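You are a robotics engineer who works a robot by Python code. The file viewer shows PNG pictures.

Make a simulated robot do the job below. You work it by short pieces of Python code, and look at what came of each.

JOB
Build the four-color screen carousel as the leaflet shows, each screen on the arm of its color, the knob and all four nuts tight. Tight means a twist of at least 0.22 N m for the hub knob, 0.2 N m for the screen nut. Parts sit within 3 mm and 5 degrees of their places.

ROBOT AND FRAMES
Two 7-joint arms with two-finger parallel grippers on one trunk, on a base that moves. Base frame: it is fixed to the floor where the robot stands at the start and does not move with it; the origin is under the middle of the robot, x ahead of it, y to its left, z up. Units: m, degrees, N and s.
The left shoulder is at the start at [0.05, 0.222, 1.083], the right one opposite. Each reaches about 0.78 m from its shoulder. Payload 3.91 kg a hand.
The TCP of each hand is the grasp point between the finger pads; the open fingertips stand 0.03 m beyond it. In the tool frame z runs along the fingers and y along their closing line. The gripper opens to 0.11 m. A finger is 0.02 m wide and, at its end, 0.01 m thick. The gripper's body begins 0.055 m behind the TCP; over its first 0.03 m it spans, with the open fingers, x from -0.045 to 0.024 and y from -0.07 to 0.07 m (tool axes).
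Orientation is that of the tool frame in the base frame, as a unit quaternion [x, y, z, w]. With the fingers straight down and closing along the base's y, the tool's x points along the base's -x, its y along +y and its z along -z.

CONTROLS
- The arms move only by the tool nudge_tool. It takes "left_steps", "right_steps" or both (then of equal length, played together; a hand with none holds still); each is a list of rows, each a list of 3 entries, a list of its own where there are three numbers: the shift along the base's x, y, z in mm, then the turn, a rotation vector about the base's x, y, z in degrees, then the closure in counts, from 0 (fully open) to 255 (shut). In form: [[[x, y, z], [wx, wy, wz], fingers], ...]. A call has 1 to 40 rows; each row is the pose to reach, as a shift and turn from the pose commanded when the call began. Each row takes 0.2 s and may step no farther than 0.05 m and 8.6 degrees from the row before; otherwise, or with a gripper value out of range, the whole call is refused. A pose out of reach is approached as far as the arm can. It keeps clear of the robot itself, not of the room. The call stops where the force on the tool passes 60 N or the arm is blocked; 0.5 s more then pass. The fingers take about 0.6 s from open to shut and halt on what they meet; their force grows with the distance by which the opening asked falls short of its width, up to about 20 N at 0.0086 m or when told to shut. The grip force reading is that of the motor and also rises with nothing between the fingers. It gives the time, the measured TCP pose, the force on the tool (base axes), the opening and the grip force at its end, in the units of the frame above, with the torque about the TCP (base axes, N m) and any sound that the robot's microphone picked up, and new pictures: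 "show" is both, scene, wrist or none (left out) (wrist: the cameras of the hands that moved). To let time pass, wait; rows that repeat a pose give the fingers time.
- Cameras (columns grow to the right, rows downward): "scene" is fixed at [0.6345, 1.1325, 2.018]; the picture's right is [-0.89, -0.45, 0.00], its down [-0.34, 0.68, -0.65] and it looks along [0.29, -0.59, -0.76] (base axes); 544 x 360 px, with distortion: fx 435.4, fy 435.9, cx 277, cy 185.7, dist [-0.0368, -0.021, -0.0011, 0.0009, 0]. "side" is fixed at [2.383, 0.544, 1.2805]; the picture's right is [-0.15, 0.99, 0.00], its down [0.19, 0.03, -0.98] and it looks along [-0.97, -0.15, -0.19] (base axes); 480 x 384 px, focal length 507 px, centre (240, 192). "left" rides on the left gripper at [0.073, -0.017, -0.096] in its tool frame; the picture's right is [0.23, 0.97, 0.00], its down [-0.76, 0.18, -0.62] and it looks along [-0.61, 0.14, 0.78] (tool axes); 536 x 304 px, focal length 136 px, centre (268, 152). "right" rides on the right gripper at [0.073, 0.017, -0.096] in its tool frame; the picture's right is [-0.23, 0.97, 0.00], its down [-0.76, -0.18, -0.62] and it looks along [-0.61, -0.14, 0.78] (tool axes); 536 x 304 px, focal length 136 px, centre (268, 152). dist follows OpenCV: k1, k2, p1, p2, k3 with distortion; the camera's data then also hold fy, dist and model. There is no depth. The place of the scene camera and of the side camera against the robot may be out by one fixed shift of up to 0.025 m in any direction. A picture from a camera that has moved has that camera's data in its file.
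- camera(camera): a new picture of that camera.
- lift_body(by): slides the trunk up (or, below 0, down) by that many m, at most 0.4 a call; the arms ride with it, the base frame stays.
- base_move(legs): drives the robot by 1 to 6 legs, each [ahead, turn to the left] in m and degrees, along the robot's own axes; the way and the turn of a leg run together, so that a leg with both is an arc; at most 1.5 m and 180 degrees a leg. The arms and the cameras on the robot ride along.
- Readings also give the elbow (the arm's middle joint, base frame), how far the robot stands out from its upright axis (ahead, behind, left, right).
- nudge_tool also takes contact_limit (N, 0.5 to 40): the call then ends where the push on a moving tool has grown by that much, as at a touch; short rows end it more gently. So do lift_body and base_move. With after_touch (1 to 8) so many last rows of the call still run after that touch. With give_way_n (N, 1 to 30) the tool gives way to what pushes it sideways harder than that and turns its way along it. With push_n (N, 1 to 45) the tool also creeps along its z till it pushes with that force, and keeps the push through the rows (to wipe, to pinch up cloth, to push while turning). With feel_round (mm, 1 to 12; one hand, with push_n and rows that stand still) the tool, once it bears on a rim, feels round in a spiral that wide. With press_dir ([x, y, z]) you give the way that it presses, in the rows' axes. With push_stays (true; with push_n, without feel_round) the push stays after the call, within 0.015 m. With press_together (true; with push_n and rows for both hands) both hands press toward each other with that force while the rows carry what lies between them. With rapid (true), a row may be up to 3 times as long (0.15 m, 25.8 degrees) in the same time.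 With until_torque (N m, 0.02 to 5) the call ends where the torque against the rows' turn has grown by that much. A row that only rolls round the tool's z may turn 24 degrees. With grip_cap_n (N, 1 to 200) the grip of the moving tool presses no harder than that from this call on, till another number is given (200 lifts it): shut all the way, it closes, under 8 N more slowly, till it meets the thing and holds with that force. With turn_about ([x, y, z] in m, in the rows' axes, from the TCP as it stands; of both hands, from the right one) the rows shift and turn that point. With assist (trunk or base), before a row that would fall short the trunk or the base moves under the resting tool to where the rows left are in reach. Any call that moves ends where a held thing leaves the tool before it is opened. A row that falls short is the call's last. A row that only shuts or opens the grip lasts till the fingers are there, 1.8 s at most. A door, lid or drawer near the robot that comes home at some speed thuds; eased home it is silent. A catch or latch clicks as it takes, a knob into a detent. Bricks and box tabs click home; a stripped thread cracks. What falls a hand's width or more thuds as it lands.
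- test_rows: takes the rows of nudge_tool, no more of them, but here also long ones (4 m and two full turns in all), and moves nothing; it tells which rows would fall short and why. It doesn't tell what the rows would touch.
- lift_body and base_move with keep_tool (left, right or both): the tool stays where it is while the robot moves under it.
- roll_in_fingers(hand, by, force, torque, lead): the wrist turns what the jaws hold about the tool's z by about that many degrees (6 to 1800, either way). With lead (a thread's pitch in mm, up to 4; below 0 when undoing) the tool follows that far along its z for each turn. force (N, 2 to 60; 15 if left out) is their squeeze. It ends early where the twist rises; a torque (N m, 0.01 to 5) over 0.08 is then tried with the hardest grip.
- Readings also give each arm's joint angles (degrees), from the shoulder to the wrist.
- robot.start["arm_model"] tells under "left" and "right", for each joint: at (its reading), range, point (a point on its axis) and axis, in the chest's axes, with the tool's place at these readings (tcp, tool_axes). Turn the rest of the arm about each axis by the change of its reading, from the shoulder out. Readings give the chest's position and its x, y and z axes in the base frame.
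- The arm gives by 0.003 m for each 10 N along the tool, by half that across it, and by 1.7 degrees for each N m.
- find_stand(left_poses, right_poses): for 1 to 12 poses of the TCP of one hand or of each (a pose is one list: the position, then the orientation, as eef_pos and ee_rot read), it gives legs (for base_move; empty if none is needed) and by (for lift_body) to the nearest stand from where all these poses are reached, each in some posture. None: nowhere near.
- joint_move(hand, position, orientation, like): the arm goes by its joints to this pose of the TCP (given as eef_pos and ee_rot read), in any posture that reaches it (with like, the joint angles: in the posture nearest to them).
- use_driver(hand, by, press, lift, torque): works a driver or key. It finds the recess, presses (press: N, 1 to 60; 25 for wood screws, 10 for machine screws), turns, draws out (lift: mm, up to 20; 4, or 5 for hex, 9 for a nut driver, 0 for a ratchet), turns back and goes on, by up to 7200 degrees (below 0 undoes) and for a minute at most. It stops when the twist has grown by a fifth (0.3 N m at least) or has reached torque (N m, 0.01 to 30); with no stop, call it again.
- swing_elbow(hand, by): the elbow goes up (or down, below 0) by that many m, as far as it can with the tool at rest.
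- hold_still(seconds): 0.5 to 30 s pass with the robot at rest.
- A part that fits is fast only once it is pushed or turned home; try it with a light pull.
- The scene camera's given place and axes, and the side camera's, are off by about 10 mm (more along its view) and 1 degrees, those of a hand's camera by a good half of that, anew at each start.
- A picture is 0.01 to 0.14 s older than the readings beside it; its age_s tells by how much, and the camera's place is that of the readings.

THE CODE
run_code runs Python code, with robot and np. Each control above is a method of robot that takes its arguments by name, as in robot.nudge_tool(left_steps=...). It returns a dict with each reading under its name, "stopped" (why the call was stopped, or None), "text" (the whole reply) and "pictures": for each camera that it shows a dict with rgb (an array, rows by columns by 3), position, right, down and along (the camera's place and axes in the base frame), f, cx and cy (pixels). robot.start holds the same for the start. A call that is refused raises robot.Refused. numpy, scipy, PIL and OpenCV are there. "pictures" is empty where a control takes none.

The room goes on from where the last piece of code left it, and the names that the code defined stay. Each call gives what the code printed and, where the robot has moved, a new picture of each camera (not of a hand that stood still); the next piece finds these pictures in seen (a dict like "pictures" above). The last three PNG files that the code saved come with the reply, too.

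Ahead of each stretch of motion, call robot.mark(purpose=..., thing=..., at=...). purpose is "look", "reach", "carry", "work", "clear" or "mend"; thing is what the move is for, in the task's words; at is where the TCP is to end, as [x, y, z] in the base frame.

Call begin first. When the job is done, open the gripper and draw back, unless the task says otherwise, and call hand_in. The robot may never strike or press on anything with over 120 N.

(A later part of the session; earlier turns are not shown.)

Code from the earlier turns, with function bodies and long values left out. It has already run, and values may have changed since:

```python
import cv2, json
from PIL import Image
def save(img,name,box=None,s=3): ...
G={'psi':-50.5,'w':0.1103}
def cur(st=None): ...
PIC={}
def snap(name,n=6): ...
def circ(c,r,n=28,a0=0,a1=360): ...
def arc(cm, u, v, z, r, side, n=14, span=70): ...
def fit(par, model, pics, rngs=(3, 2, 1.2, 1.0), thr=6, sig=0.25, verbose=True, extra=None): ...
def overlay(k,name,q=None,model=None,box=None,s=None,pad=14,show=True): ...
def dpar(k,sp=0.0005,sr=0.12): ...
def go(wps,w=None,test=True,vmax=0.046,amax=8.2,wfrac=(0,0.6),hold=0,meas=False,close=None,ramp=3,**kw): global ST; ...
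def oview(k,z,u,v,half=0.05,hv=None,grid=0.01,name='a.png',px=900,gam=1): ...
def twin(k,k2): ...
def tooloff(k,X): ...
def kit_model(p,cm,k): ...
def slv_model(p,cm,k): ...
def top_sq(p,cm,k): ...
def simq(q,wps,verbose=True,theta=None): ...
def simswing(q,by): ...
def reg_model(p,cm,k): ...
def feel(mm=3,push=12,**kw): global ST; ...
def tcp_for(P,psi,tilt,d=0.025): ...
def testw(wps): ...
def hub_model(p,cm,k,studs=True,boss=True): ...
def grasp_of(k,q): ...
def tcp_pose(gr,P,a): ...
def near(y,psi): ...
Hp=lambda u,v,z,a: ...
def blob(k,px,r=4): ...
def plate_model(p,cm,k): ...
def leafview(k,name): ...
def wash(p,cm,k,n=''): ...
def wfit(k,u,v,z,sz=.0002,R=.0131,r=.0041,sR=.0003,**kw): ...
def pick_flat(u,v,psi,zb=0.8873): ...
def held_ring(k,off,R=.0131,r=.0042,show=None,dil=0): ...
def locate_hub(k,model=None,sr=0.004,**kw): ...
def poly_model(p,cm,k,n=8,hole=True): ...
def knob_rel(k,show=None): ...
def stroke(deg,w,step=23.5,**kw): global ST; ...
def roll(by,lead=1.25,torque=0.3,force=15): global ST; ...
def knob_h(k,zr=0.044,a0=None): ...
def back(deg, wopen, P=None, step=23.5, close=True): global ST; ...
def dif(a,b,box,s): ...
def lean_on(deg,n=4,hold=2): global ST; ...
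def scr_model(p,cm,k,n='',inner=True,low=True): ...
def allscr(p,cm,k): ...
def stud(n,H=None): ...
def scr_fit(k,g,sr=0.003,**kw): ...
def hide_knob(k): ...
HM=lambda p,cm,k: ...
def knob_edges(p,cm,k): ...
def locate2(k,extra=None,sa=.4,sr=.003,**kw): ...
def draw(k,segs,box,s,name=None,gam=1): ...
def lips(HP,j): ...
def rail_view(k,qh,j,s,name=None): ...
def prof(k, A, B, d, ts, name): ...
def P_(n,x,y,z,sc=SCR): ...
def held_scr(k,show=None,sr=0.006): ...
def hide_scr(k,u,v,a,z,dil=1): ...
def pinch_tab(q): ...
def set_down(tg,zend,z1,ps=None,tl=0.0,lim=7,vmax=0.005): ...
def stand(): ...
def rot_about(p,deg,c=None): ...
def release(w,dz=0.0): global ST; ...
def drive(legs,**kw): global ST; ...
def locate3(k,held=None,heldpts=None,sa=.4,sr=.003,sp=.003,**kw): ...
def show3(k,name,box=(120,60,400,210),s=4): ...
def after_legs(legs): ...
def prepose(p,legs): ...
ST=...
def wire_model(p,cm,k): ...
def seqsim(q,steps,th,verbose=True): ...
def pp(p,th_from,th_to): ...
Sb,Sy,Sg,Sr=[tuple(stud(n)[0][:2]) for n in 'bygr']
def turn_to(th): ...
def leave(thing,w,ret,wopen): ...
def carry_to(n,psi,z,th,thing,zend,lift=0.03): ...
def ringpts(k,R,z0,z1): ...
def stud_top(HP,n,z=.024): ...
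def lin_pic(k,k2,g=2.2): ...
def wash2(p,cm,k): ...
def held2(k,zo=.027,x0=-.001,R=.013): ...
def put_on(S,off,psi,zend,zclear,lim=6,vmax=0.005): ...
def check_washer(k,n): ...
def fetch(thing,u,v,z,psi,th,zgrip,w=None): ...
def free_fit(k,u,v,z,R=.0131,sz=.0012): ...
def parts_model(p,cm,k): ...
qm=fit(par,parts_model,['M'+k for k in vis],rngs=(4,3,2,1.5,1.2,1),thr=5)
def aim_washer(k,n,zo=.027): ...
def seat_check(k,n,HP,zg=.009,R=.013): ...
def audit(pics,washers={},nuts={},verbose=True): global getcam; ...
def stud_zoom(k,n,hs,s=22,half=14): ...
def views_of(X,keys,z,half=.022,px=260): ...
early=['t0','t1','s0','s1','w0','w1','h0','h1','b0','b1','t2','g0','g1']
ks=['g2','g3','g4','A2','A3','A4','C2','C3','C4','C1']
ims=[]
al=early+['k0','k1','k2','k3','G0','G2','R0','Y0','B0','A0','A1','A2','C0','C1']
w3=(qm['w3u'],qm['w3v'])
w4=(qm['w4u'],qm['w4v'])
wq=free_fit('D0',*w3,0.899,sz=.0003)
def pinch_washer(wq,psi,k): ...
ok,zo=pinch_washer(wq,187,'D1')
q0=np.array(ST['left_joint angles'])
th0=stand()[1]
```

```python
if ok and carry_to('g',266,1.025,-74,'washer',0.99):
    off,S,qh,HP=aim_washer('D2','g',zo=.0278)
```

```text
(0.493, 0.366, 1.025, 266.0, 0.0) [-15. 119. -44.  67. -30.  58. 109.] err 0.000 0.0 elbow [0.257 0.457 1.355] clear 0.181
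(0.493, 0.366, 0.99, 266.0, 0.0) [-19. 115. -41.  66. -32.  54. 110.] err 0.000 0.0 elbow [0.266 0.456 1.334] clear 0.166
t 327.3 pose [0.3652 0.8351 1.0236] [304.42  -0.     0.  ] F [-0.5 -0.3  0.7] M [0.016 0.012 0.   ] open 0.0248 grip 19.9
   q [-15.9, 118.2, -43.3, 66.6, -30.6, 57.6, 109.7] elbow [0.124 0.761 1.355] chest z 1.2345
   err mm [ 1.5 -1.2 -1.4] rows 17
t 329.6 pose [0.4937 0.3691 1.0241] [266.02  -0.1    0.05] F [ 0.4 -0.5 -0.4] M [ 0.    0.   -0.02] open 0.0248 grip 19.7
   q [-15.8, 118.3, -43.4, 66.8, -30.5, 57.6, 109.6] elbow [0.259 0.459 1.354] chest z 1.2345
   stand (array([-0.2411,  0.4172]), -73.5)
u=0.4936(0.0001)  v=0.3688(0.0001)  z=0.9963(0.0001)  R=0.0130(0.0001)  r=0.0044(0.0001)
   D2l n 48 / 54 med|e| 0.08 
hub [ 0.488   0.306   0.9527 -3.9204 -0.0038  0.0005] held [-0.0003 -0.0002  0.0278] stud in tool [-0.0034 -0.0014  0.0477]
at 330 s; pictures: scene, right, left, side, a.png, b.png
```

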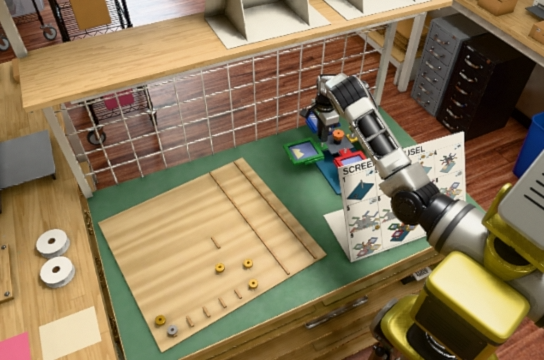

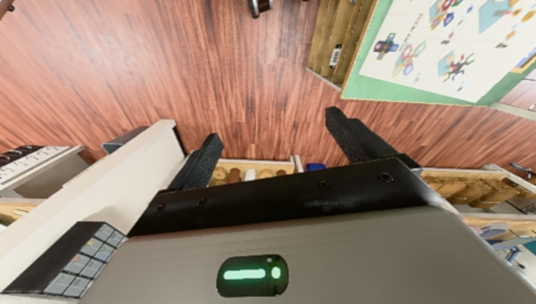

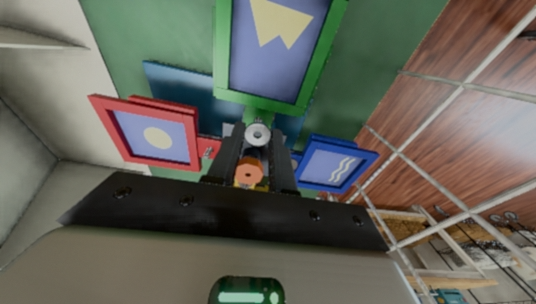

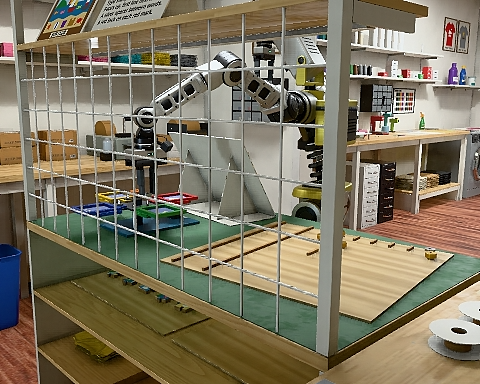

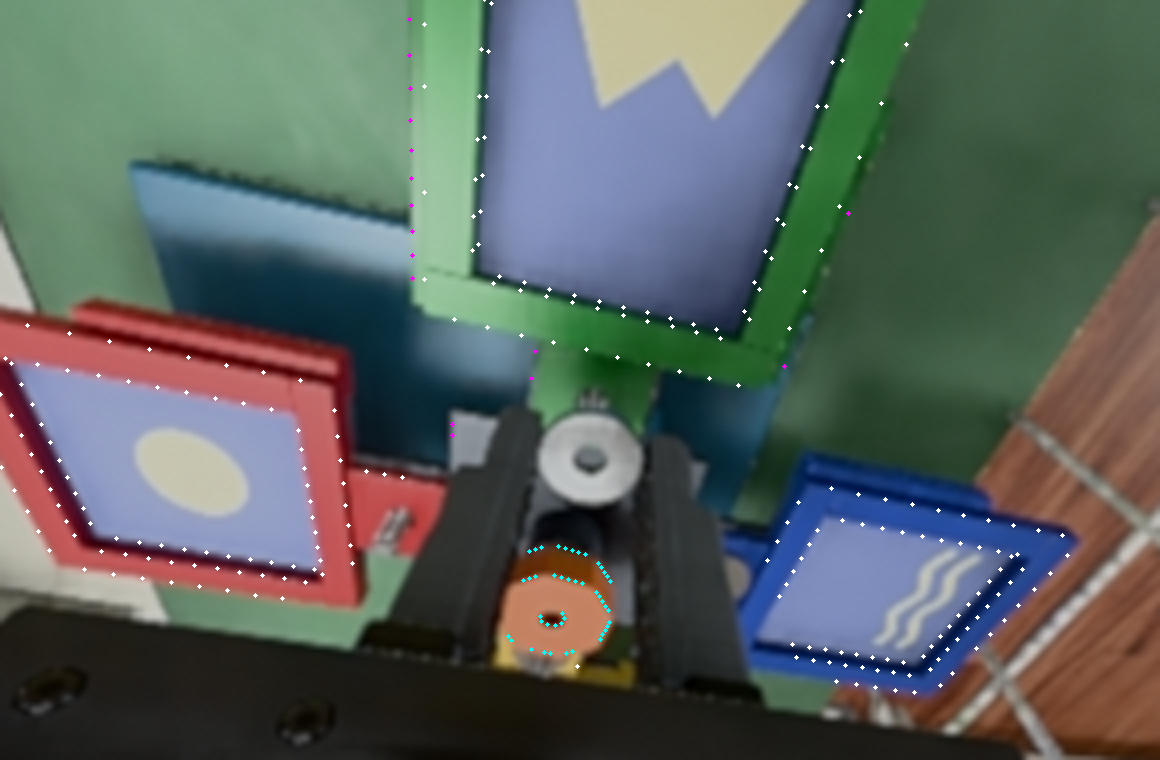

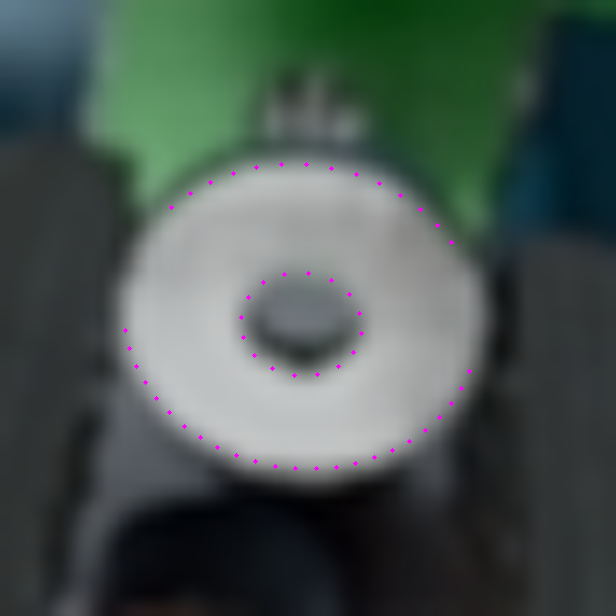

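```python
r=put_on(S,off,266,S[2]-.018+.0318-.0003,S[2]+.032+.004)
def check_washer(k,n,zo=.0278):
    snap(k);o,im=held2(k,zo,x0=0);qh,HP=locate3(k,heldpts=ringpts(k,.0145,zo,zo+.004),verbose=False)
    print('seat in tool',tooloff(k,stud_top(HP,n,.010)).round(4),'washer',o.round(4));save(PIC[k]['rgb'],'a.png',box=(200,80,320,180),s=8)
check_washer('D3','g')
```

```text
aim 0.4923 0.3663 0.9899
t 331.5 pose [0.4925 0.3662 0.9907] [265.91  -0.21   0.09] F [-0.5  1.   0.4] M [ 0.012 -0.016  0.01 ] open 0.0248 grip 20.1
   q [-20.3, 115.0, -39.9, 66.4, -32.2, 54.2, 110.8] elbow [0.267 0.458 1.335] chest z 1.2346
   err mm [ 0.1 -0.1  0.8] rows 8
u=0.4923(0.0001)  v=0.3660(0.0001)  z=0.9629(0.0001)  R=0.0130(0.0001)  r=0.0046(0.0001)
   D3l n 42 / 54 med|e| 0.10 
seat in tool [0.0001 0.0005 0.0285] washer [-0.0003 -0.0002  0.0278]
at 332 s; pictures: scene, left, side, a.png
```

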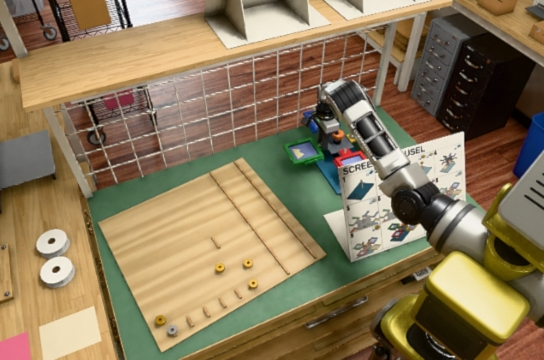

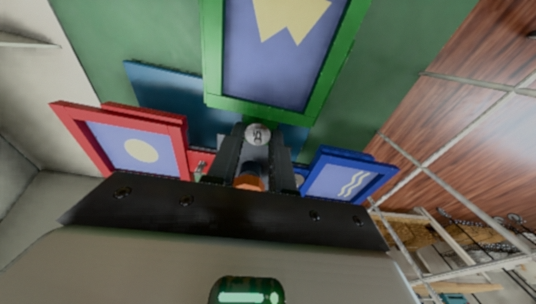

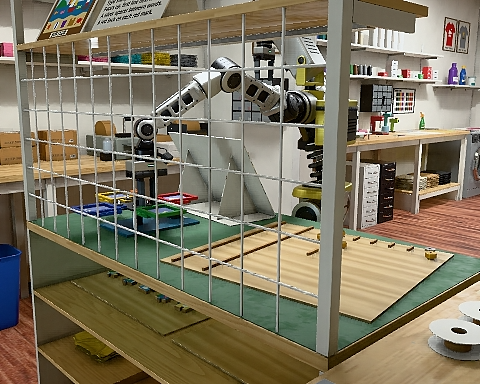

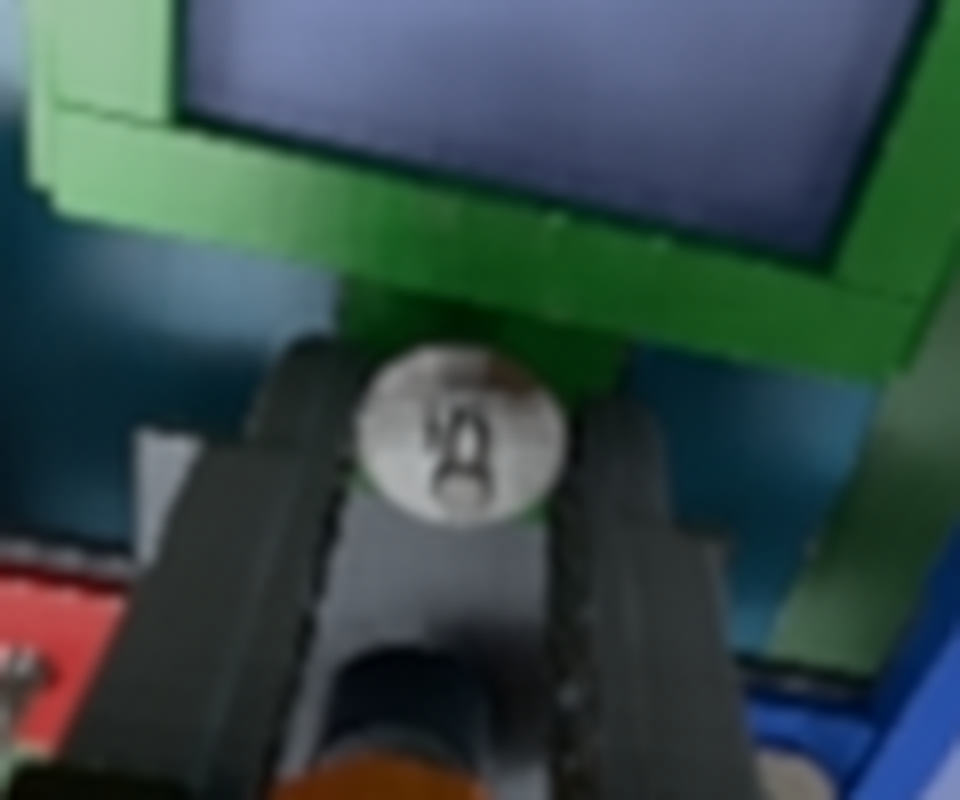

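```python
r=leave('washer',0.034,(0.49,0.385,1.03,255),0.042)
r=fetch('washer',*w4,0.944,187,-37,0.925)
snap('E0');wq=free_fit('E0',*w4,0.899,sz=.0008);overlay('E0l','a.png',pad=45)
```

```text
t 332.1 pose [0.4921 0.365  0.9906] [265.91  -0.21   0.09] F [ 0.1 -0.   0.4] M [ 0.014 -0.002  0.02 ] open 0.0338 grip 0.1
   q [-20.4, 114.9, -39.8, 66.4, -32.2, 54.1, 110.8] elbow [0.267 0.458 1.335] chest z 1.2345
   > left_mean force: [-0.02, -0.03, 0.29]
t 333.2 pose [0.489  0.3871 1.0298] [255.31   0.51   0.07] F [ 0.2 -0.6  0. ] M [ 0.008 -0.044  0.02 ] open 0.0421 grip 0.0
   q [-9.0, 118.7, -49.0, 69.0, -31.7, 57.4, 97.9] elbow [0.254 0.476 1.361] chest z 1.2345
   err mm [-1.   2.1 -0.2] rows 4
t 335.7 pose [0.3624 0.83   1.0301] [291.81   0.11  -0.23] F [ 0.  -0.2  0.1] M [ 0.036  0.002 -0.03 ] open 0.0421 grip 0.2
   q [-9.4, 118.5, -48.6, 68.6, -31.9, 58.0, 97.6] elbow [0.12  0.759 1.359] chest z 1.2345
   stand (array([-0.2407,  0.4164]), -36.599999999999994)
(0.193, 0.965, 0.996, 223.685, 0.0) [  36.  125. -100.   78.  -37.   50.    9.] err 0.000 0.0 elbow [0.009 0.825 1.359] clear 0.311
(0.101, 1.038, 0.944, 187.0, 0.0) [  63.  128. -125.   66.  -42.   51.  -41.] err 0.000 0.0 elbow [-0.046  0.855  1.302] clear 0.315
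t 339.1 pose [0.1011 1.0379 0.943 ] [186.9    0.05   0.25] F [-0.1 -0.3  0.1] M [0.016 0.012 0.   ] open 0.0421 grip 0.1
   q [63.2, 128.0, -124.5, 66.1, -42.5, 51.9, -41.2] elbow [-0.045  0.854  1.3  ] chest z 1.2342
   err mm [-0.3 -0.3 -1. ] rows 15
u=0.1015(0.0004)  v=1.0377(0.0001)  z=0.8989(0.0007)  R=0.0130(0.0001)  r=0.0044(0.0001)
   E0l n 44 / 54 med|e| 0.14 
   in tool [0.0005 0.     0.0441]
at 339 s; pictures: scene, right, left, side, a.png
```

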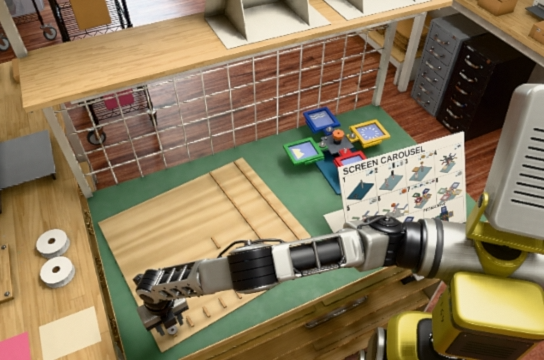

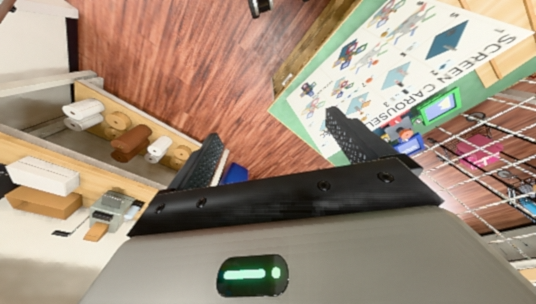

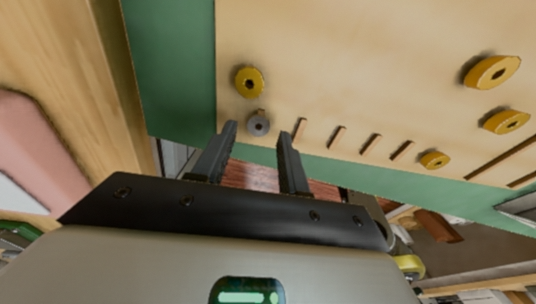

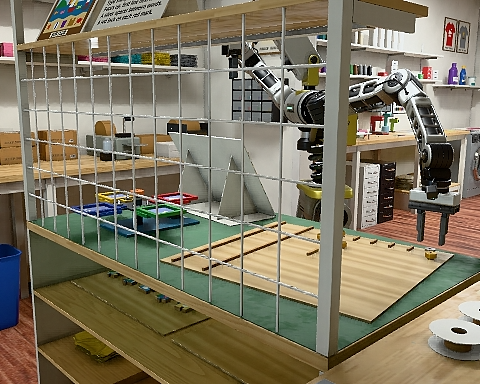

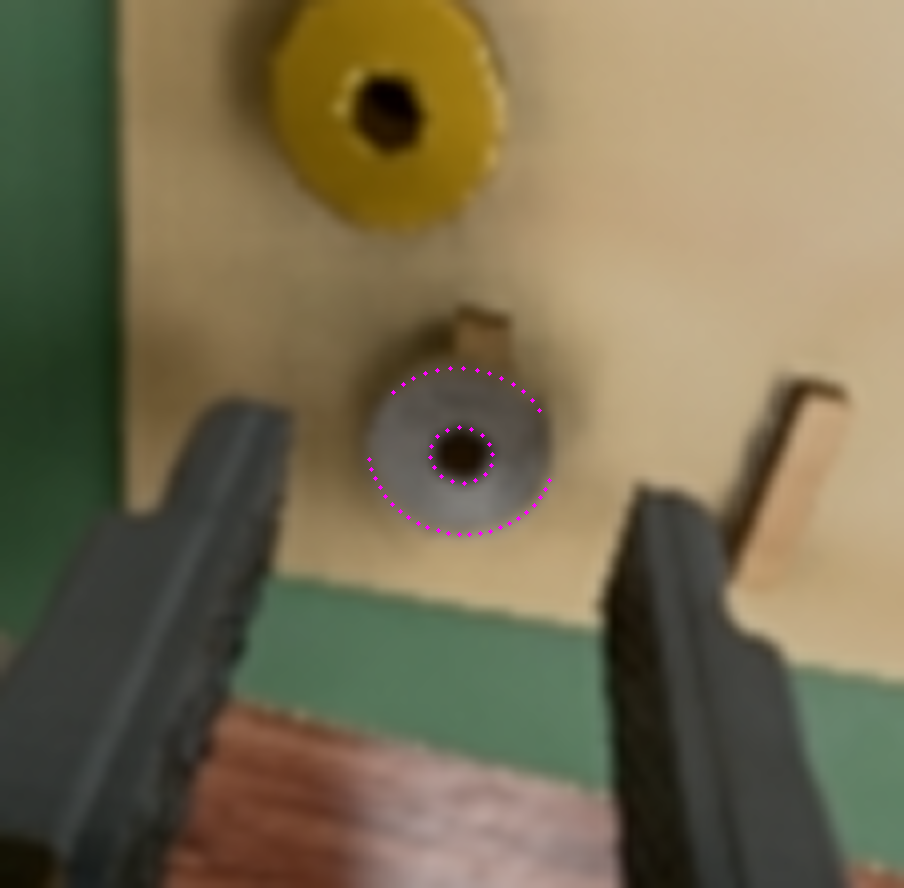

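```python
wq['z']-=0.001
ok,zo=pinch_washer(wq,187,'E1');zo-=0.001;print(zo)
if ok and carry_to('r',176,1.03,-76,'washer',0.99):
    off,S,qh,HP=aim_washer('E2','r',zo=.0265)
```

```text
t 340.7 pose [0.1021 1.038  0.9227] [187.01   0.01  -0.47] F [-0.4 -0.1  0.8] M [0.016 0.012 0.01 ] open 0.0249 grip 19.8
   q [65.9, 126.1, -128.2, 65.0, -42.5, 49.6, -40.9] elbow [-0.041  0.856  1.289] chest z 1.2342
   > left_mean force: [0.01, 0.18, 0.29]
   err mm [ 0.5  0.3 -0.6] rows 6
u=0.1016(0.0001)  v=1.0383(0.0001)  z=0.8979(0.0001)  R=0.0131(0.0001)  r=0.0045(0.0001)
   E1l n 42 / 54 med|e| 0.12 
held [-0.0004 -0.0001  0.0248]
0.02383485937966401
(0.429, 0.31, 1.03, 176.0, 0.0) [  4. 119. -46.  86. -52.  57.  43.] err 0.000 0.0 elbow [0.248 0.481 1.366] clear 0.189
(0.429, 0.31, 0.99, 176.0, 0.0) [  1. 114. -45.  85. -54.  53.  44.] err 0.000 0.0 elbow [0.259 0.476 1.344] clear 0.169
t 343.4 pose [0.3418 0.7588 1.0342] [215.55  -0.12   0.23] F [-0.4 -0.5 -0.1] M [ 0.002  0.014 -0.02 ] open 0.0253 grip 20.2
   q [2.9, 120.6, -46.6, 87.1, -49.4, 55.4, 42.3] elbow [0.093 0.774 1.374] chest z 1.2349
   err mm [-2.3 -0.4  4.2] rows 11
t 345.7 pose [0.4271 0.3087 1.0314] [175.92  -0.23   0.28] F [-1.   0.8 -0.1] M [-0.026  0.018 -0.03 ] open 0.0253 grip 20.1
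   q [2.8, 120.4, -46.5, 86.9, -49.5, 55.4, 42.2] elbow [0.245 0.477 1.373] chest z 1.2349
   stand (array([-0.2422,  0.4172]), -76.3)
u=0.4258(0.0001)  v=0.3085(0.0001)  z=1.0049(0.0001)  R=0.0132(0.0001)  r=0.0044(0.0001)
   E2l n 48 / 54 med|e| 0.15 
hub [ 0.4889  0.3058  0.9518 -3.7725 -0.0002 -0.0003] held [-0.0014  0.0001  0.0265] stud in tool [ 0.0016 -0.0015  0.0557]
at 346 s; pictures: scene, right, left, side, a.png, b.png
```

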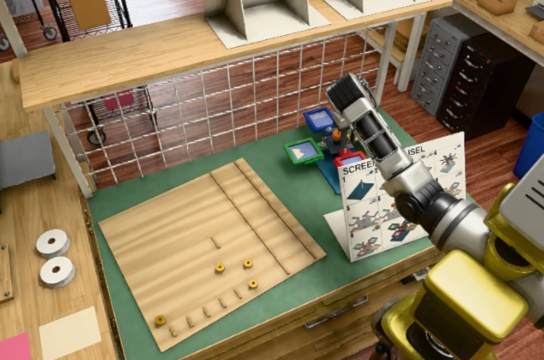

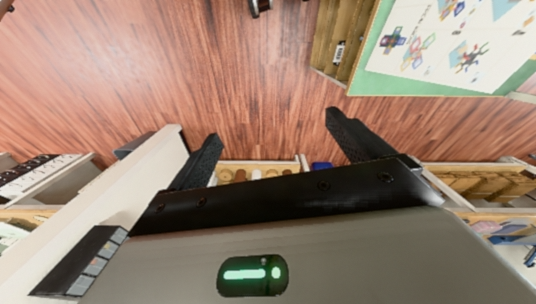

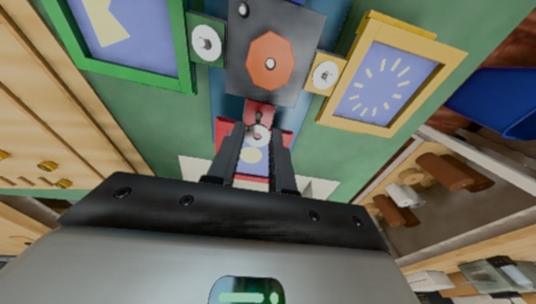

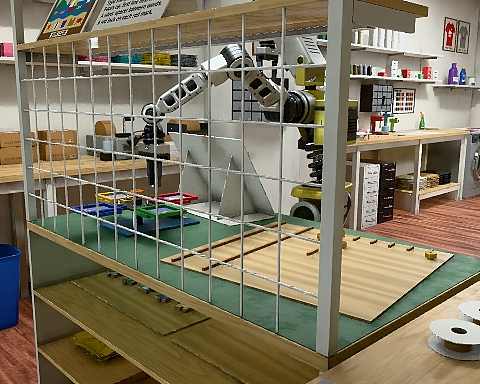

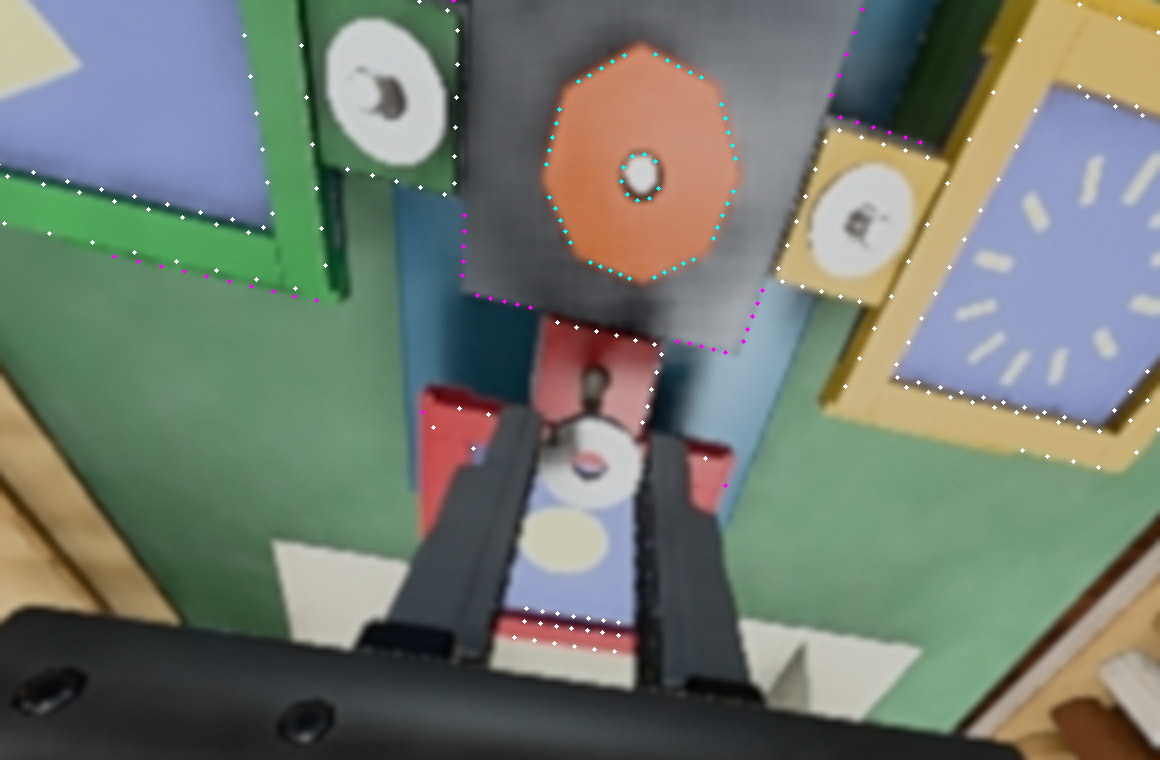

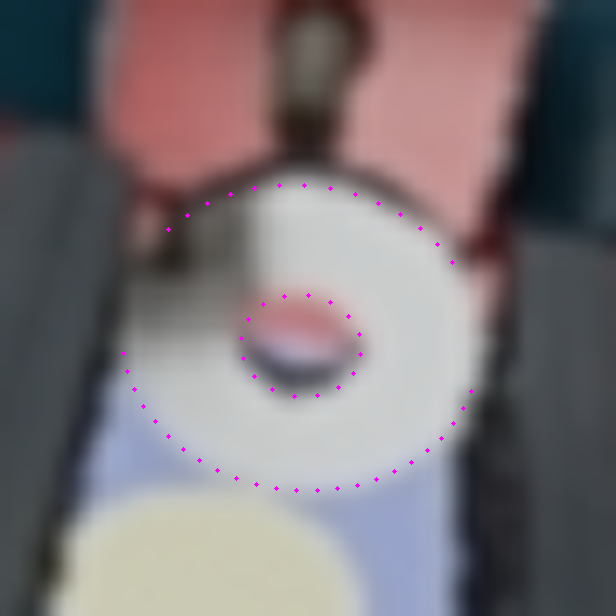

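```python
off,_=held2('E2',.0246,x0=0);print(off)
r=put_on(S,off,176,S[2]-.018+.0301,S[2]+.030+.004)
check_washer('E3','r',.0246)
```

```text
u=0.4270(0.0001)  v=0.3086(0.0001)  z=1.0068(0.0001)  R=0.0130(0.0001)  r=0.0044(0.0001)
   E2l n 48 / 54 med|e| 0.15 
[-0.0002 -0.      0.0246]
aim 0.4292 0.3097 0.9878
t 348.0 pose [0.4284 0.3099 0.9882] [175.92  -0.23   0.28] F [-0.2 -0.3  2.9] M [ 0.043  0.058 -0.02 ] open 0.0253 grip 19.9
   q [-0.5, 115.3, -46.3, 85.3, -52.2, 51.2, 43.1] elbow [0.261 0.473 1.346] chest z 1.235
   err mm [-0.8  0.2  0.4] rows 10
u=0.4281(0.0001)  v=0.3098(0.0001)  z=0.9636(0.0001)  R=0.0132(0.0001)  r=0.0045(0.0001)
   E3l n 44 / 54 med|e| 0.13 
seat in tool [-0.0003  0.0004  0.0271] washer [-0.0003  0.      0.0246]
at 348 s; pictures: scene, left, side, a.png
```

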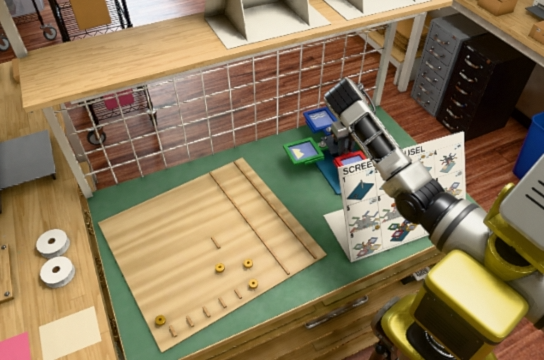

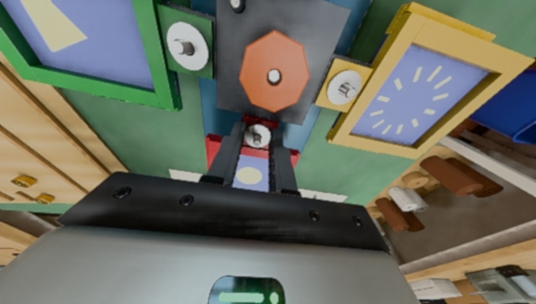

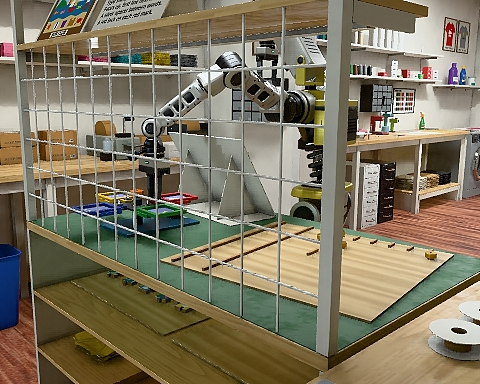

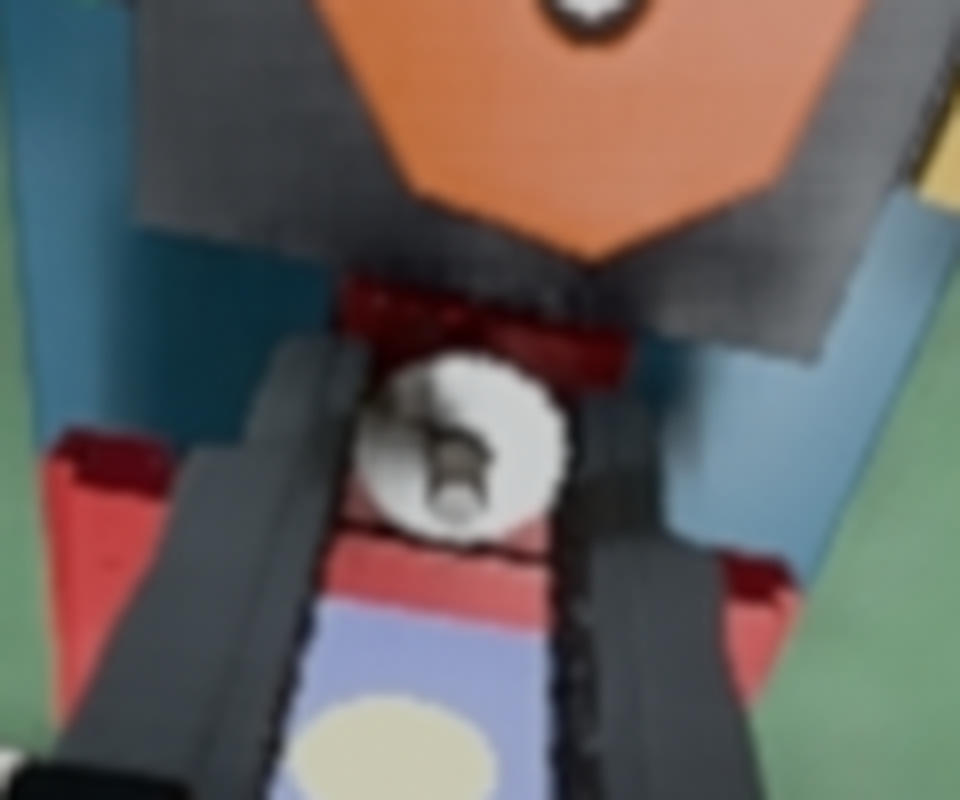

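```python
vis={'A0':['n2','n3','n4'],'A1':['n2','n3'],'C0':['n3'],'C1':['n3'],'D0':['n1','n2','n3','n4'],'D1':['n1','n2','n3','n4'],'E0':['n1','n2','n3','n4'],'E1':['n1','n2','n3'],'k0':['n1','n2','n3'],'t0':['n2','n3','n4'],'Y0':['n4']}
for k in vis: twin(k,'N'+k)
def nut_round(p,cm,k):
    E=[]
    for n in vis[k[1:]]:
        u,v,z=p[n+'u'],p[n+'v'],p['nz'];E+=[arc(cm,u,v,z,p['nR'],1,16,80),circ((u,v,z),p['nr'],10)]
        if np.hypot(u-cm[0][0],v-cm[0][1])/(cm[0][2]-z)>.5: E+=[arc(cm,u,v,z,p['nR'],-1,10,50),arc(cm,u,v,z-p['nh'],p['nR'],-1,10,50)]
    return E
par=dict(nR=(.0131,.0005),nr=(.0038,.0003),nz=(.903,.002),nh=(.010,.003))
for n in['n1','n2','n3','n4']: par.update({n+'u':(qm[n+'u'],.002),n+'v':(qm[n+'v'],.002)})
for k in vis: par.update(dpar('N'+k,.0006,.15))
qn=fit(par,nut_round,['N'+k for k in vis],rngs=(4,3,2,1.5,1.2,1),thr=5,verbose=False)
print({k:round(float(v),4) for k,v in qn.items() if k[0]=='n'})
overlay('ND1','a.png',box=(400,20,536,180),s=6)
ims=[]
for k,n in [('E0','n1'),('D1','n1'),('E1','n1'),('A0','n2'),('A2','n2'),('C0','n3'),('C1','n3'),('C2','n3'),('t0','n4'),('C0','n4'),('t1','n4'),('Y0','n4')]:
    im=oview(k,qn['nz'],qn[n+'u'],qn[n+'v'],0.019,grid=0,name=None,px=330)[:330,:330].copy();cv2.putText(im,k+' '+n,(3,15),0,.5,(255,255,255),1);ims.append(im)
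Image.fromarray(np.vstack([np.hstack(ims[i:i+4]) for i in(0,4,8)])).save('b.png')
```

```text
{'nR': 0.0133, 'nr': 0.0039, 'nz': 0.9022, 'nh': 0.0106, 'n1u': 0.1414, 'n1v': 1.0593, 'n2u': 0.2239, 'n2v': 0.857, 'n3u': 0.2015, 'n3v': 0.7771, 'n4u': 0.1342, 'n4v': 0.7903}
at 348 s; pictures: a.png, b.png
```

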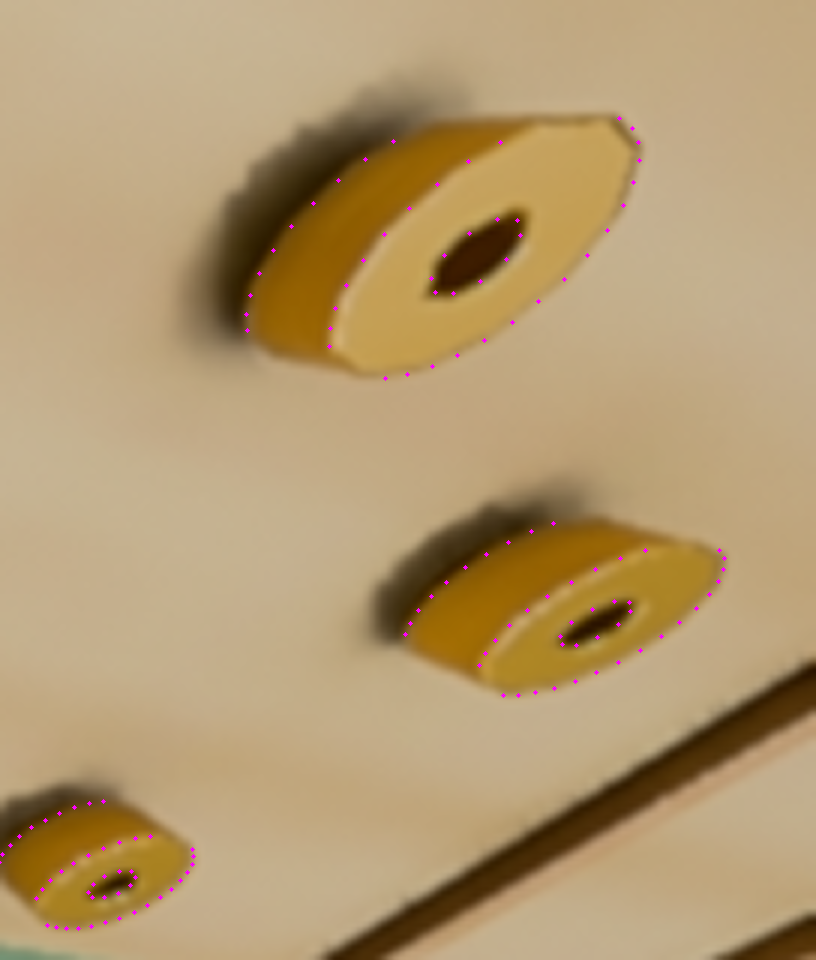

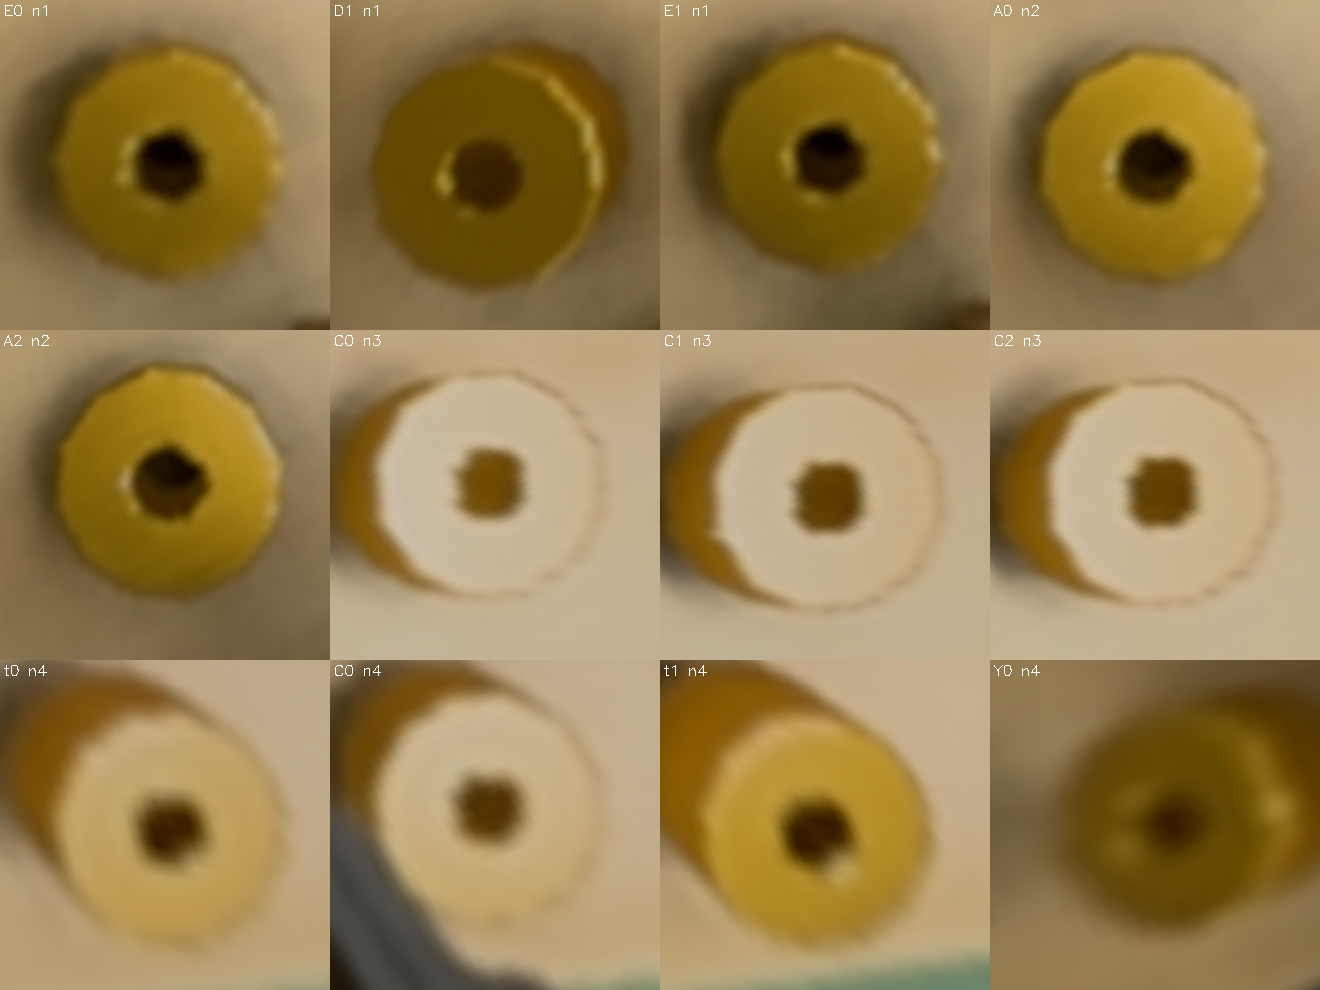

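```python
NUT={n:(qn[n+'u'],qn[n+'v']) for n in['n1','n2','n3','n4']};NZ=0.9022
q0=np.array(ST['left_joint angles']);CC=stand()[0];th0=stand()[1]
def nut_steps(n,ps,thp,S,psp,th,zp=1.03):
    return [('turn',thp),(*NUT[n],0.945,ps),(*NUT[n],0.922,ps),(*NUT[n],0.955,ps),pp((*S,zp,psp),thp,th),('turn',th),(*S,1.0,psp),(*S,0.997,psp-100),(*S,0.997,psp-200),(*S,1.04,psp-190)]
steps=[(*Sr,1.03,186)]+nut_steps('n1',283,-36,Sg,305,-74)+nut_steps('n2',238,-40,Sr,283,-76)+nut_steps('n3',211,-38,Sy,290,-86,1.045)+nut_steps('n4',225,-36,Sb,310,-89)
_=seqsim(q0,steps,th0)
```

```text
(0.429, 0.31, 1.03, 186.0, 0.0) [  0. 121. -46.  86. -48.  55.  51.] err 0.000 0.0 elbow [0.246 0.472 1.374] clear 0.181
-- turn to -36
(0.141, 1.059, 0.945, 283.0, 0.0) [  44.  111. -131.   52.   -7.   53.   39.] err 0.000 0.0 elbow [0.036 0.841 1.293] clear 0.317
(0.141, 1.059, 0.922, 283.0, 0.0) [  50.  108. -138.   50.   -4.   52.   38.] err 0.000 0.0 elbow [0.041 0.842 1.275] clear 0.318
(0.141, 1.059, 0.955, 283.0, 0.0) [  42.  113. -128.   53.   -8.   54.   40.] err 0.000 0.0 elbow [0.034 0.84  1.3  ] clear 0.318
(0.369, 0.829, 1.03, 343.0, 0.0) [-24. 124. -47.  67. -15.  55. 141.] err 0.000 0.0 elbow [0.142 0.731 1.369] clear 0.301
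-- turn to -74
(0.493, 0.366, 1.0, 305.0, 0.0) [-28. 121. -44.  66. -16.  52. 141.] err 0.000 0.0 elbow [0.261 0.428 1.351] clear 0.178
(0.493, 0.366, 0.997, 205.0, 0.0) [-11. 111. -41.  66. -42.  58.  54.] err 0.000 0.0 elbow [0.267 0.478 1.327] clear 0.163
(0.493, 0.366, 0.997, 105.0, 0.0) [  5. 106. -44.  66. -57.  64. -40.] err 0.000 0.0 elbow [0.268 0.503 1.304] clear 0.148
(0.493, 0.366, 1.04, 115.0, 0.0) [  6. 111. -44.  67. -53.  67. -31.] err 0.000 0.0 elbow [0.26  0.504 1.33 ] clear 0.158
-- turn to -40
(0.224, 0.857, 0.945, 238.0, 0.0) [ 10. 123. -89.  95. -22.  30.  28.] err 0.000 0.0 elbow [0.09  0.772 1.376] clear 0.299
(0.224, 0.857, 0.922, 238.0, 0.0) [ 10. 119. -90.  93. -23.  27.  28.] err 0.000 0.0 elbow [0.098 0.777 1.359] clear 0.305
(0.224, 0.857, 0.955, 238.0, 0.0) [ 10. 124. -89.  96. -22.  31.  28.] err 0.000 0.0 elbow [0.086 0.77  1.383] clear 0.306
(0.363, 0.725, 1.03, 319.0, 0.0) [-33. 140. -52.  86.   8.  44. 112.] err 0.000 0.0 elbow [0.17  0.629 1.412] clear 0.261
-- turn to -76
(0.429, 0.31, 1.0, 283.0, 0.0) [-37. 137. -49.  85.   8.  41. 112.] err 0.000 0.0 elbow [0.227 0.345 1.394] clear 0.183
(0.429, 0.31, 0.997, 183.0, 0.0) [-19. 125. -44.  85. -29.  44.  37.] err 0.000 0.0 elbow [0.247 0.421 1.381] clear 0.182
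(0.429, 0.31, 0.997, 83.0, 0.0) [  1. 115. -45.  85. -54.  54. -49.] err 0.000 0.0 elbow [0.258 0.478 1.348] clear 0.172
(0.429, 0.31, 1.04, 93.0, 0.0) [  2. 121. -45.  86. -49.  57. -41.] err 0.000 0.0 elbow [0.245 0.479 1.375] clear 0.184
-- turn to -38
(0.202, 0.777, 0.945, 211.0, 0.0) [ -5. 128. -73. 113. -29.  18.  17.] err 0.000 0.0 elbow [0.102 0.743 1.404] clear 0.285
(0.202, 0.777, 0.922, 211.0, 0.0) [ -8. 124. -71. 111. -30.  15.  18.] err 0.000 0.0 elbow [0.115 0.747 1.386] clear 0.292
(0.202, 0.777, 0.955, 211.0, 0.0) [ -4. 130. -73. 114. -28.  19.  17.] err 0.000 0.0 elbow [0.097 0.741 1.411] clear 0.294
(0.371, 0.843, 1.045, 338.0, 0.0) [-40. 131. -61.  64.  20.  59. 115.] err 0.000 0.0 elbow [0.179 0.672 1.367] clear 0.269
-- turn to -86
(0.484, 0.246, 1.0, 290.0, 0.0) [-46. 127. -55.  63.  20.  54. 115.] err 0.000 0.0 elbow [0.24  0.274 1.342] clear 0.175
(0.484, 0.246, 0.997, 190.0, 0.0) [-28. 119. -49.  63. -10.  53.  31.] err 0.000 0.0 elbow [0.257 0.329 1.344] clear 0.173
(0.484, 0.246, 0.997, 90.0, 0.0) [ -9. 112. -48.  63. -36.  58. -56.] err 0.000 0.0 elbow [0.268 0.376 1.328] clear 0.161
(0.484, 0.246, 1.04, 100.0, 0.0) [ -8. 117. -51.  64. -32.  61. -48.] err 0.000 0.0 elbow [0.257 0.374 1.355] clear 0.171
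-- turn to -36
(0.134, 0.79, 0.945, 225.0, 0.0) [ -6. 132. -81. 122.  -6.   9.   3.] err 0.000 0.0 elbow [0.088 0.745 1.416] clear 0.315
(0.134, 0.79, 0.922, 225.0, 0.0) [ -8. 127. -79. 121.  -6.   6.   3.] err 0.000 0.0 elbow [0.098 0.755 1.396] clear 0.312
(0.134, 0.79, 0.955, 225.0, 0.0) [ -6. 134. -81. 123.  -6.  10.   3.] err 0.000 0.0 elbow [0.083 0.741 1.425] clear 0.317
(0.326, 0.979, 1.03, 363.0, 0.0) [-53. 112. -69.  35.  35.  74. 127.] err 0.000 0.0 elbow [0.16  0.752 1.286] clear 0.281
-- turn to -89
(0.548, 0.302, 1.0, 310.0, 0.0) [-59. 109. -61.  34.  33.  71. 128.] err 0.000 0.0 elbow [0.27  0.302 1.269] clear 0.119
(0.548, 0.302, 0.997, 210.0, 0.0) [-48. 107. -57.  34.  17.  69.  32.] err 0.000 0.0 elbow [0.273 0.318 1.274] clear 0.119
(0.548, 0.302, 0.997, 110.0, 0.0) [-34. 104. -55.  34.   1.  68. -63.] err 0.000 0.0 elbow [0.275 0.335 1.276] clear 0.123
(0.548, 0.302, 1.04, 120.0, 0.0) [-30. 109. -65.  35.   6.  72. -55.] err 0.000 0.0 elbow [0.27  0.329 1.302] clear 0.135
at 348 s; pictures: none, as the robot has not moved
```

```python
for sw in(-0.06,-0.09):
    print('=====',sw)
    steps=[(*Sr,1.03,186),('swing',sw)]+nut_steps('n1',283,-36,Sg,305,-74)+nut_steps('n2',208,-40,Sr,283,-76)+nut_steps('n3',181,-38,Sy,290,-84,1.045)+nut_steps('n4',195,-36,Sb,310,-87)
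    import io,contextlib
    f=io.StringIO()
    with contextlib.redirect_stdout(f): _=seqsim(q0,steps,th0)
    print('\n'.join(l for l in f.getvalue().split('\n') if any(x in l for x in('0.922,','1.0,','0.997, 105','0.997, 83','0.997, 90','0.997, 110','swing'))))
```

```text
===== -0.06
swing [ 31. 110. -55.  86. -70.  70.  61.] -0.061
(0.141, 1.059, 0.922, 283.0, 0.0) [  68.  115. -134.   50.  -31.   55.   49.] err 0.000 0.0 elbow [0.004 0.856 1.265] clear 0.318
(0.493, 0.366, 1.0, 305.0, 0.0) [ -2. 109. -42.  66. -51.  61. 158.] err 0.000 0.0 elbow [0.267 0.494 1.316] clear 0.156
(0.493, 0.366, 0.997, 105.0, 0.0) [ 21. 102. -51.  66. -66.  68. -37.] err 0.000 0.0 elbow [0.268 0.518 1.285] clear 0.134
(0.224, 0.857, 0.922, 208.0, 0.0) [ 26. 119. -96.  93. -42.  32.  13.] err 0.000 0.0 elbow [0.069 0.8   1.349] clear 0.306
(0.429, 0.31, 1.0, 283.0, 0.0) [-28. 132. -46.  85. -10.  41. 125.] err 0.000 0.0 elbow [0.237 0.382 1.393] clear 0.184
(0.429, 0.31, 0.997, 83.0, 0.0) [  9. 112. -47.  85. -60.  58. -46.] err 0.000 0.0 elbow [0.26  0.493 1.333] clear 0.166
(0.202, 0.777, 0.945, 181.0, 0.0) [  7. 127. -77. 113. -49.  23.   4.] err 0.000 0.0 elbow [0.079 0.769 1.396] clear 0.285
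(0.202, 0.777, 0.922, 181.0, 0.0) [  4. 123. -76. 111. -51.  20.   6.] err 0.000 0.0 elbow [0.093 0.771 1.379] clear 0.293
(0.202, 0.777, 0.955, 181.0, 0.0) [  8. 128. -77. 114. -49.  24.   4.] err 0.000 0.0 elbow [0.072 0.768 1.403] clear 0.295
(0.484, 0.246, 1.0, 290.0, 0.0) [-42. 126. -49.  63.   8.  53. 122.] err 0.000 0.0 elbow [0.247 0.3   1.346] clear 0.176
(0.484, 0.246, 0.997, 90.0, 0.0) [ -8. 109. -41.  62. -45.  61. -52.] err 0.000 0.0 elbow [0.273 0.395 1.316] clear 0.153
(0.134, 0.79, 0.922, 195.0, 0.0) [ -4. 127. -81. 121. -28.   7.  -6.] err 0.000 0.0 elbow [0.089 0.763 1.396] clear 0.312
(0.345, 0.959, 1.03, 361.0, 0.0) [-51. 113. -63.  36.  27.  72. 130.] err 0.000 0.0 elbow [0.163 0.746 1.291] clear 0.280
(0.548, 0.302, 1.0, 310.0, 0.0) [-58. 111. -55.  34.  26.  70. 130.] err 0.000 0.0 elbow [0.272 0.312 1.274] clear 0.122
(0.548, 0.302, 0.997, 110.0, 0.0) [-34. 104. -46.  34. -10.  68. -59.] err 0.000 0.0 elbow [0.278 0.35  1.276] clear 0.124
===== -0.09
swing [ 50. 106. -65.  86. -78.  76.  63.] -0.09
(0.141, 1.059, 0.922, 283.0, 0.0) [  77.  119. -130.   50.  -47.   58.   55.] err 0.000 0.0 elbow [-0.017  0.862  1.251] clear 0.318
(0.493, 0.366, 1.0, 305.0, 0.0) [ 25. 102. -54.  66. -68.  70. 163.] err 0.000 0.0 elbow [0.267 0.521 1.282] clear 0.132
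(0.493, 0.366, 0.997, 105.0, 0.0) [ 36. 100. -60.  66. -72.  72. -36.] err 0.000 0.0 elbow [0.267 0.526 1.27 ] clear 0.124
(0.224, 0.857, 0.922, 208.0, 0.0) [  38.  120. -101.   93.  -54.   36.   20.] err 0.000 0.0 elbow [0.048 0.815 1.337] clear 0.306
(0.429, 0.31, 1.0, 283.0, 0.0) [-13. 122. -44.  85. -37.  47. 142.] err 0.000 0.0 elbow [0.249 0.439 1.376] clear 0.182
(0.429, 0.31, 0.997, 83.0, 0.0) [ 19. 109. -52.  85. -67.  62. -43.] err 0.000 0.0 elbow [0.262 0.507 1.316] clear 0.157
(0.202, 0.777, 0.945, 181.0, 0.0) [ 16. 125. -81. 113. -60.  27.  12.] err 0.000 0.0 elbow [0.061 0.786 1.387] clear 0.285
(0.202, 0.777, 0.922, 181.0, 0.0) [ 13. 122. -81. 111. -62.  24.  14.] err 0.000 0.0 elbow [0.075 0.788 1.371] clear 0.293
(0.202, 0.777, 0.955, 181.0, 0.0) [ 16. 127. -80. 114. -59.  28.  11.] err 0.000 0.0 elbow [0.055 0.785 1.393] clear 0.295
(0.484, 0.246, 1.0, 290.0, 0.0) [-33. 121. -45.  63.  -9.  54. 131.] err 0.000 0.0 elbow [0.256 0.331 1.345] clear 0.174
(0.484, 0.246, 0.997, 90.0, 0.0) [  1. 106. -42.  62. -53.  64. -49.] err 0.000 0.0 elbow [0.275 0.408 1.304] clear 0.144
(0.134, 0.79, 0.922, 195.0, 0.0) [ -2. 126. -82. 121. -39.   8.   4.] err 0.000 0.0 elbow [0.084 0.768 1.395] clear 0.312
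(0.345, 0.959, 1.03, 361.0, 0.0) [-45. 112. -60.  36.  17.  71. 132.] err 0.000 0.0 elbow [0.156 0.754 1.295] clear 0.286
(0.548, 0.302, 1.0, 310.0, 0.0) [-51. 109. -52.  34.  16.  69. 133.] err 0.000 0.0 elbow [0.273 0.322 1.277] clear 0.125
(0.548, 0.302, 0.997, 110.0, 0.0) [-27. 103. -45.  34. -19.  69. -57.] err 0.000 0.0 elbow [0.279 0.359 1.274] clear 0.122
at 348 s; pictures: none, as the robot has not moved
```

```python
print(cur(), stand())
```

```text
[  0.4284   0.3099   0.9882 175.9191  -0.2291   0.2807] (array([-0.2423,  0.4171]), -76.3)
at 348 s; pictures: none, as the robot has not moved
```

```python
r=leave('washer',0.034,(0.429,0.31,1.03,186),0.042)
snap('w4done');save(PIC['w4done']['rgb'],'a.png',box=(110,20,400,240),s=3)
```

```text
t 348.6 pose [0.429  0.3095 0.987 ] [175.92   0.21   0.08] F [ 0.7 -0.3  1.2] M [-0.002 -0.014  0.   ] open 0.0363 grip 3.8
   q [-0.9, 114.9, -45.7, 84.8, -52.2, 51.9, 42.9] elbow [0.262 0.474 1.345] chest z 1.2349
   > left_mean force: [-0.02, -0.28, 1.13]
t 349.7 pose [0.4276 0.3098 1.0316] [186.07  -0.05  -0.25] F [0.6 0.3 0. ] M [-0.012  0.016  0.02 ] open 0.042 grip 0.1
   q [0.5, 121.2, -46.1, 86.4, -47.3, 54.9, 51.0] elbow [0.245 0.469 1.378] chest z 1.2349
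   err mm [-1.4 -0.2  1.6] rows 4
at 350 s; pictures: scene, left, side, a.png
```

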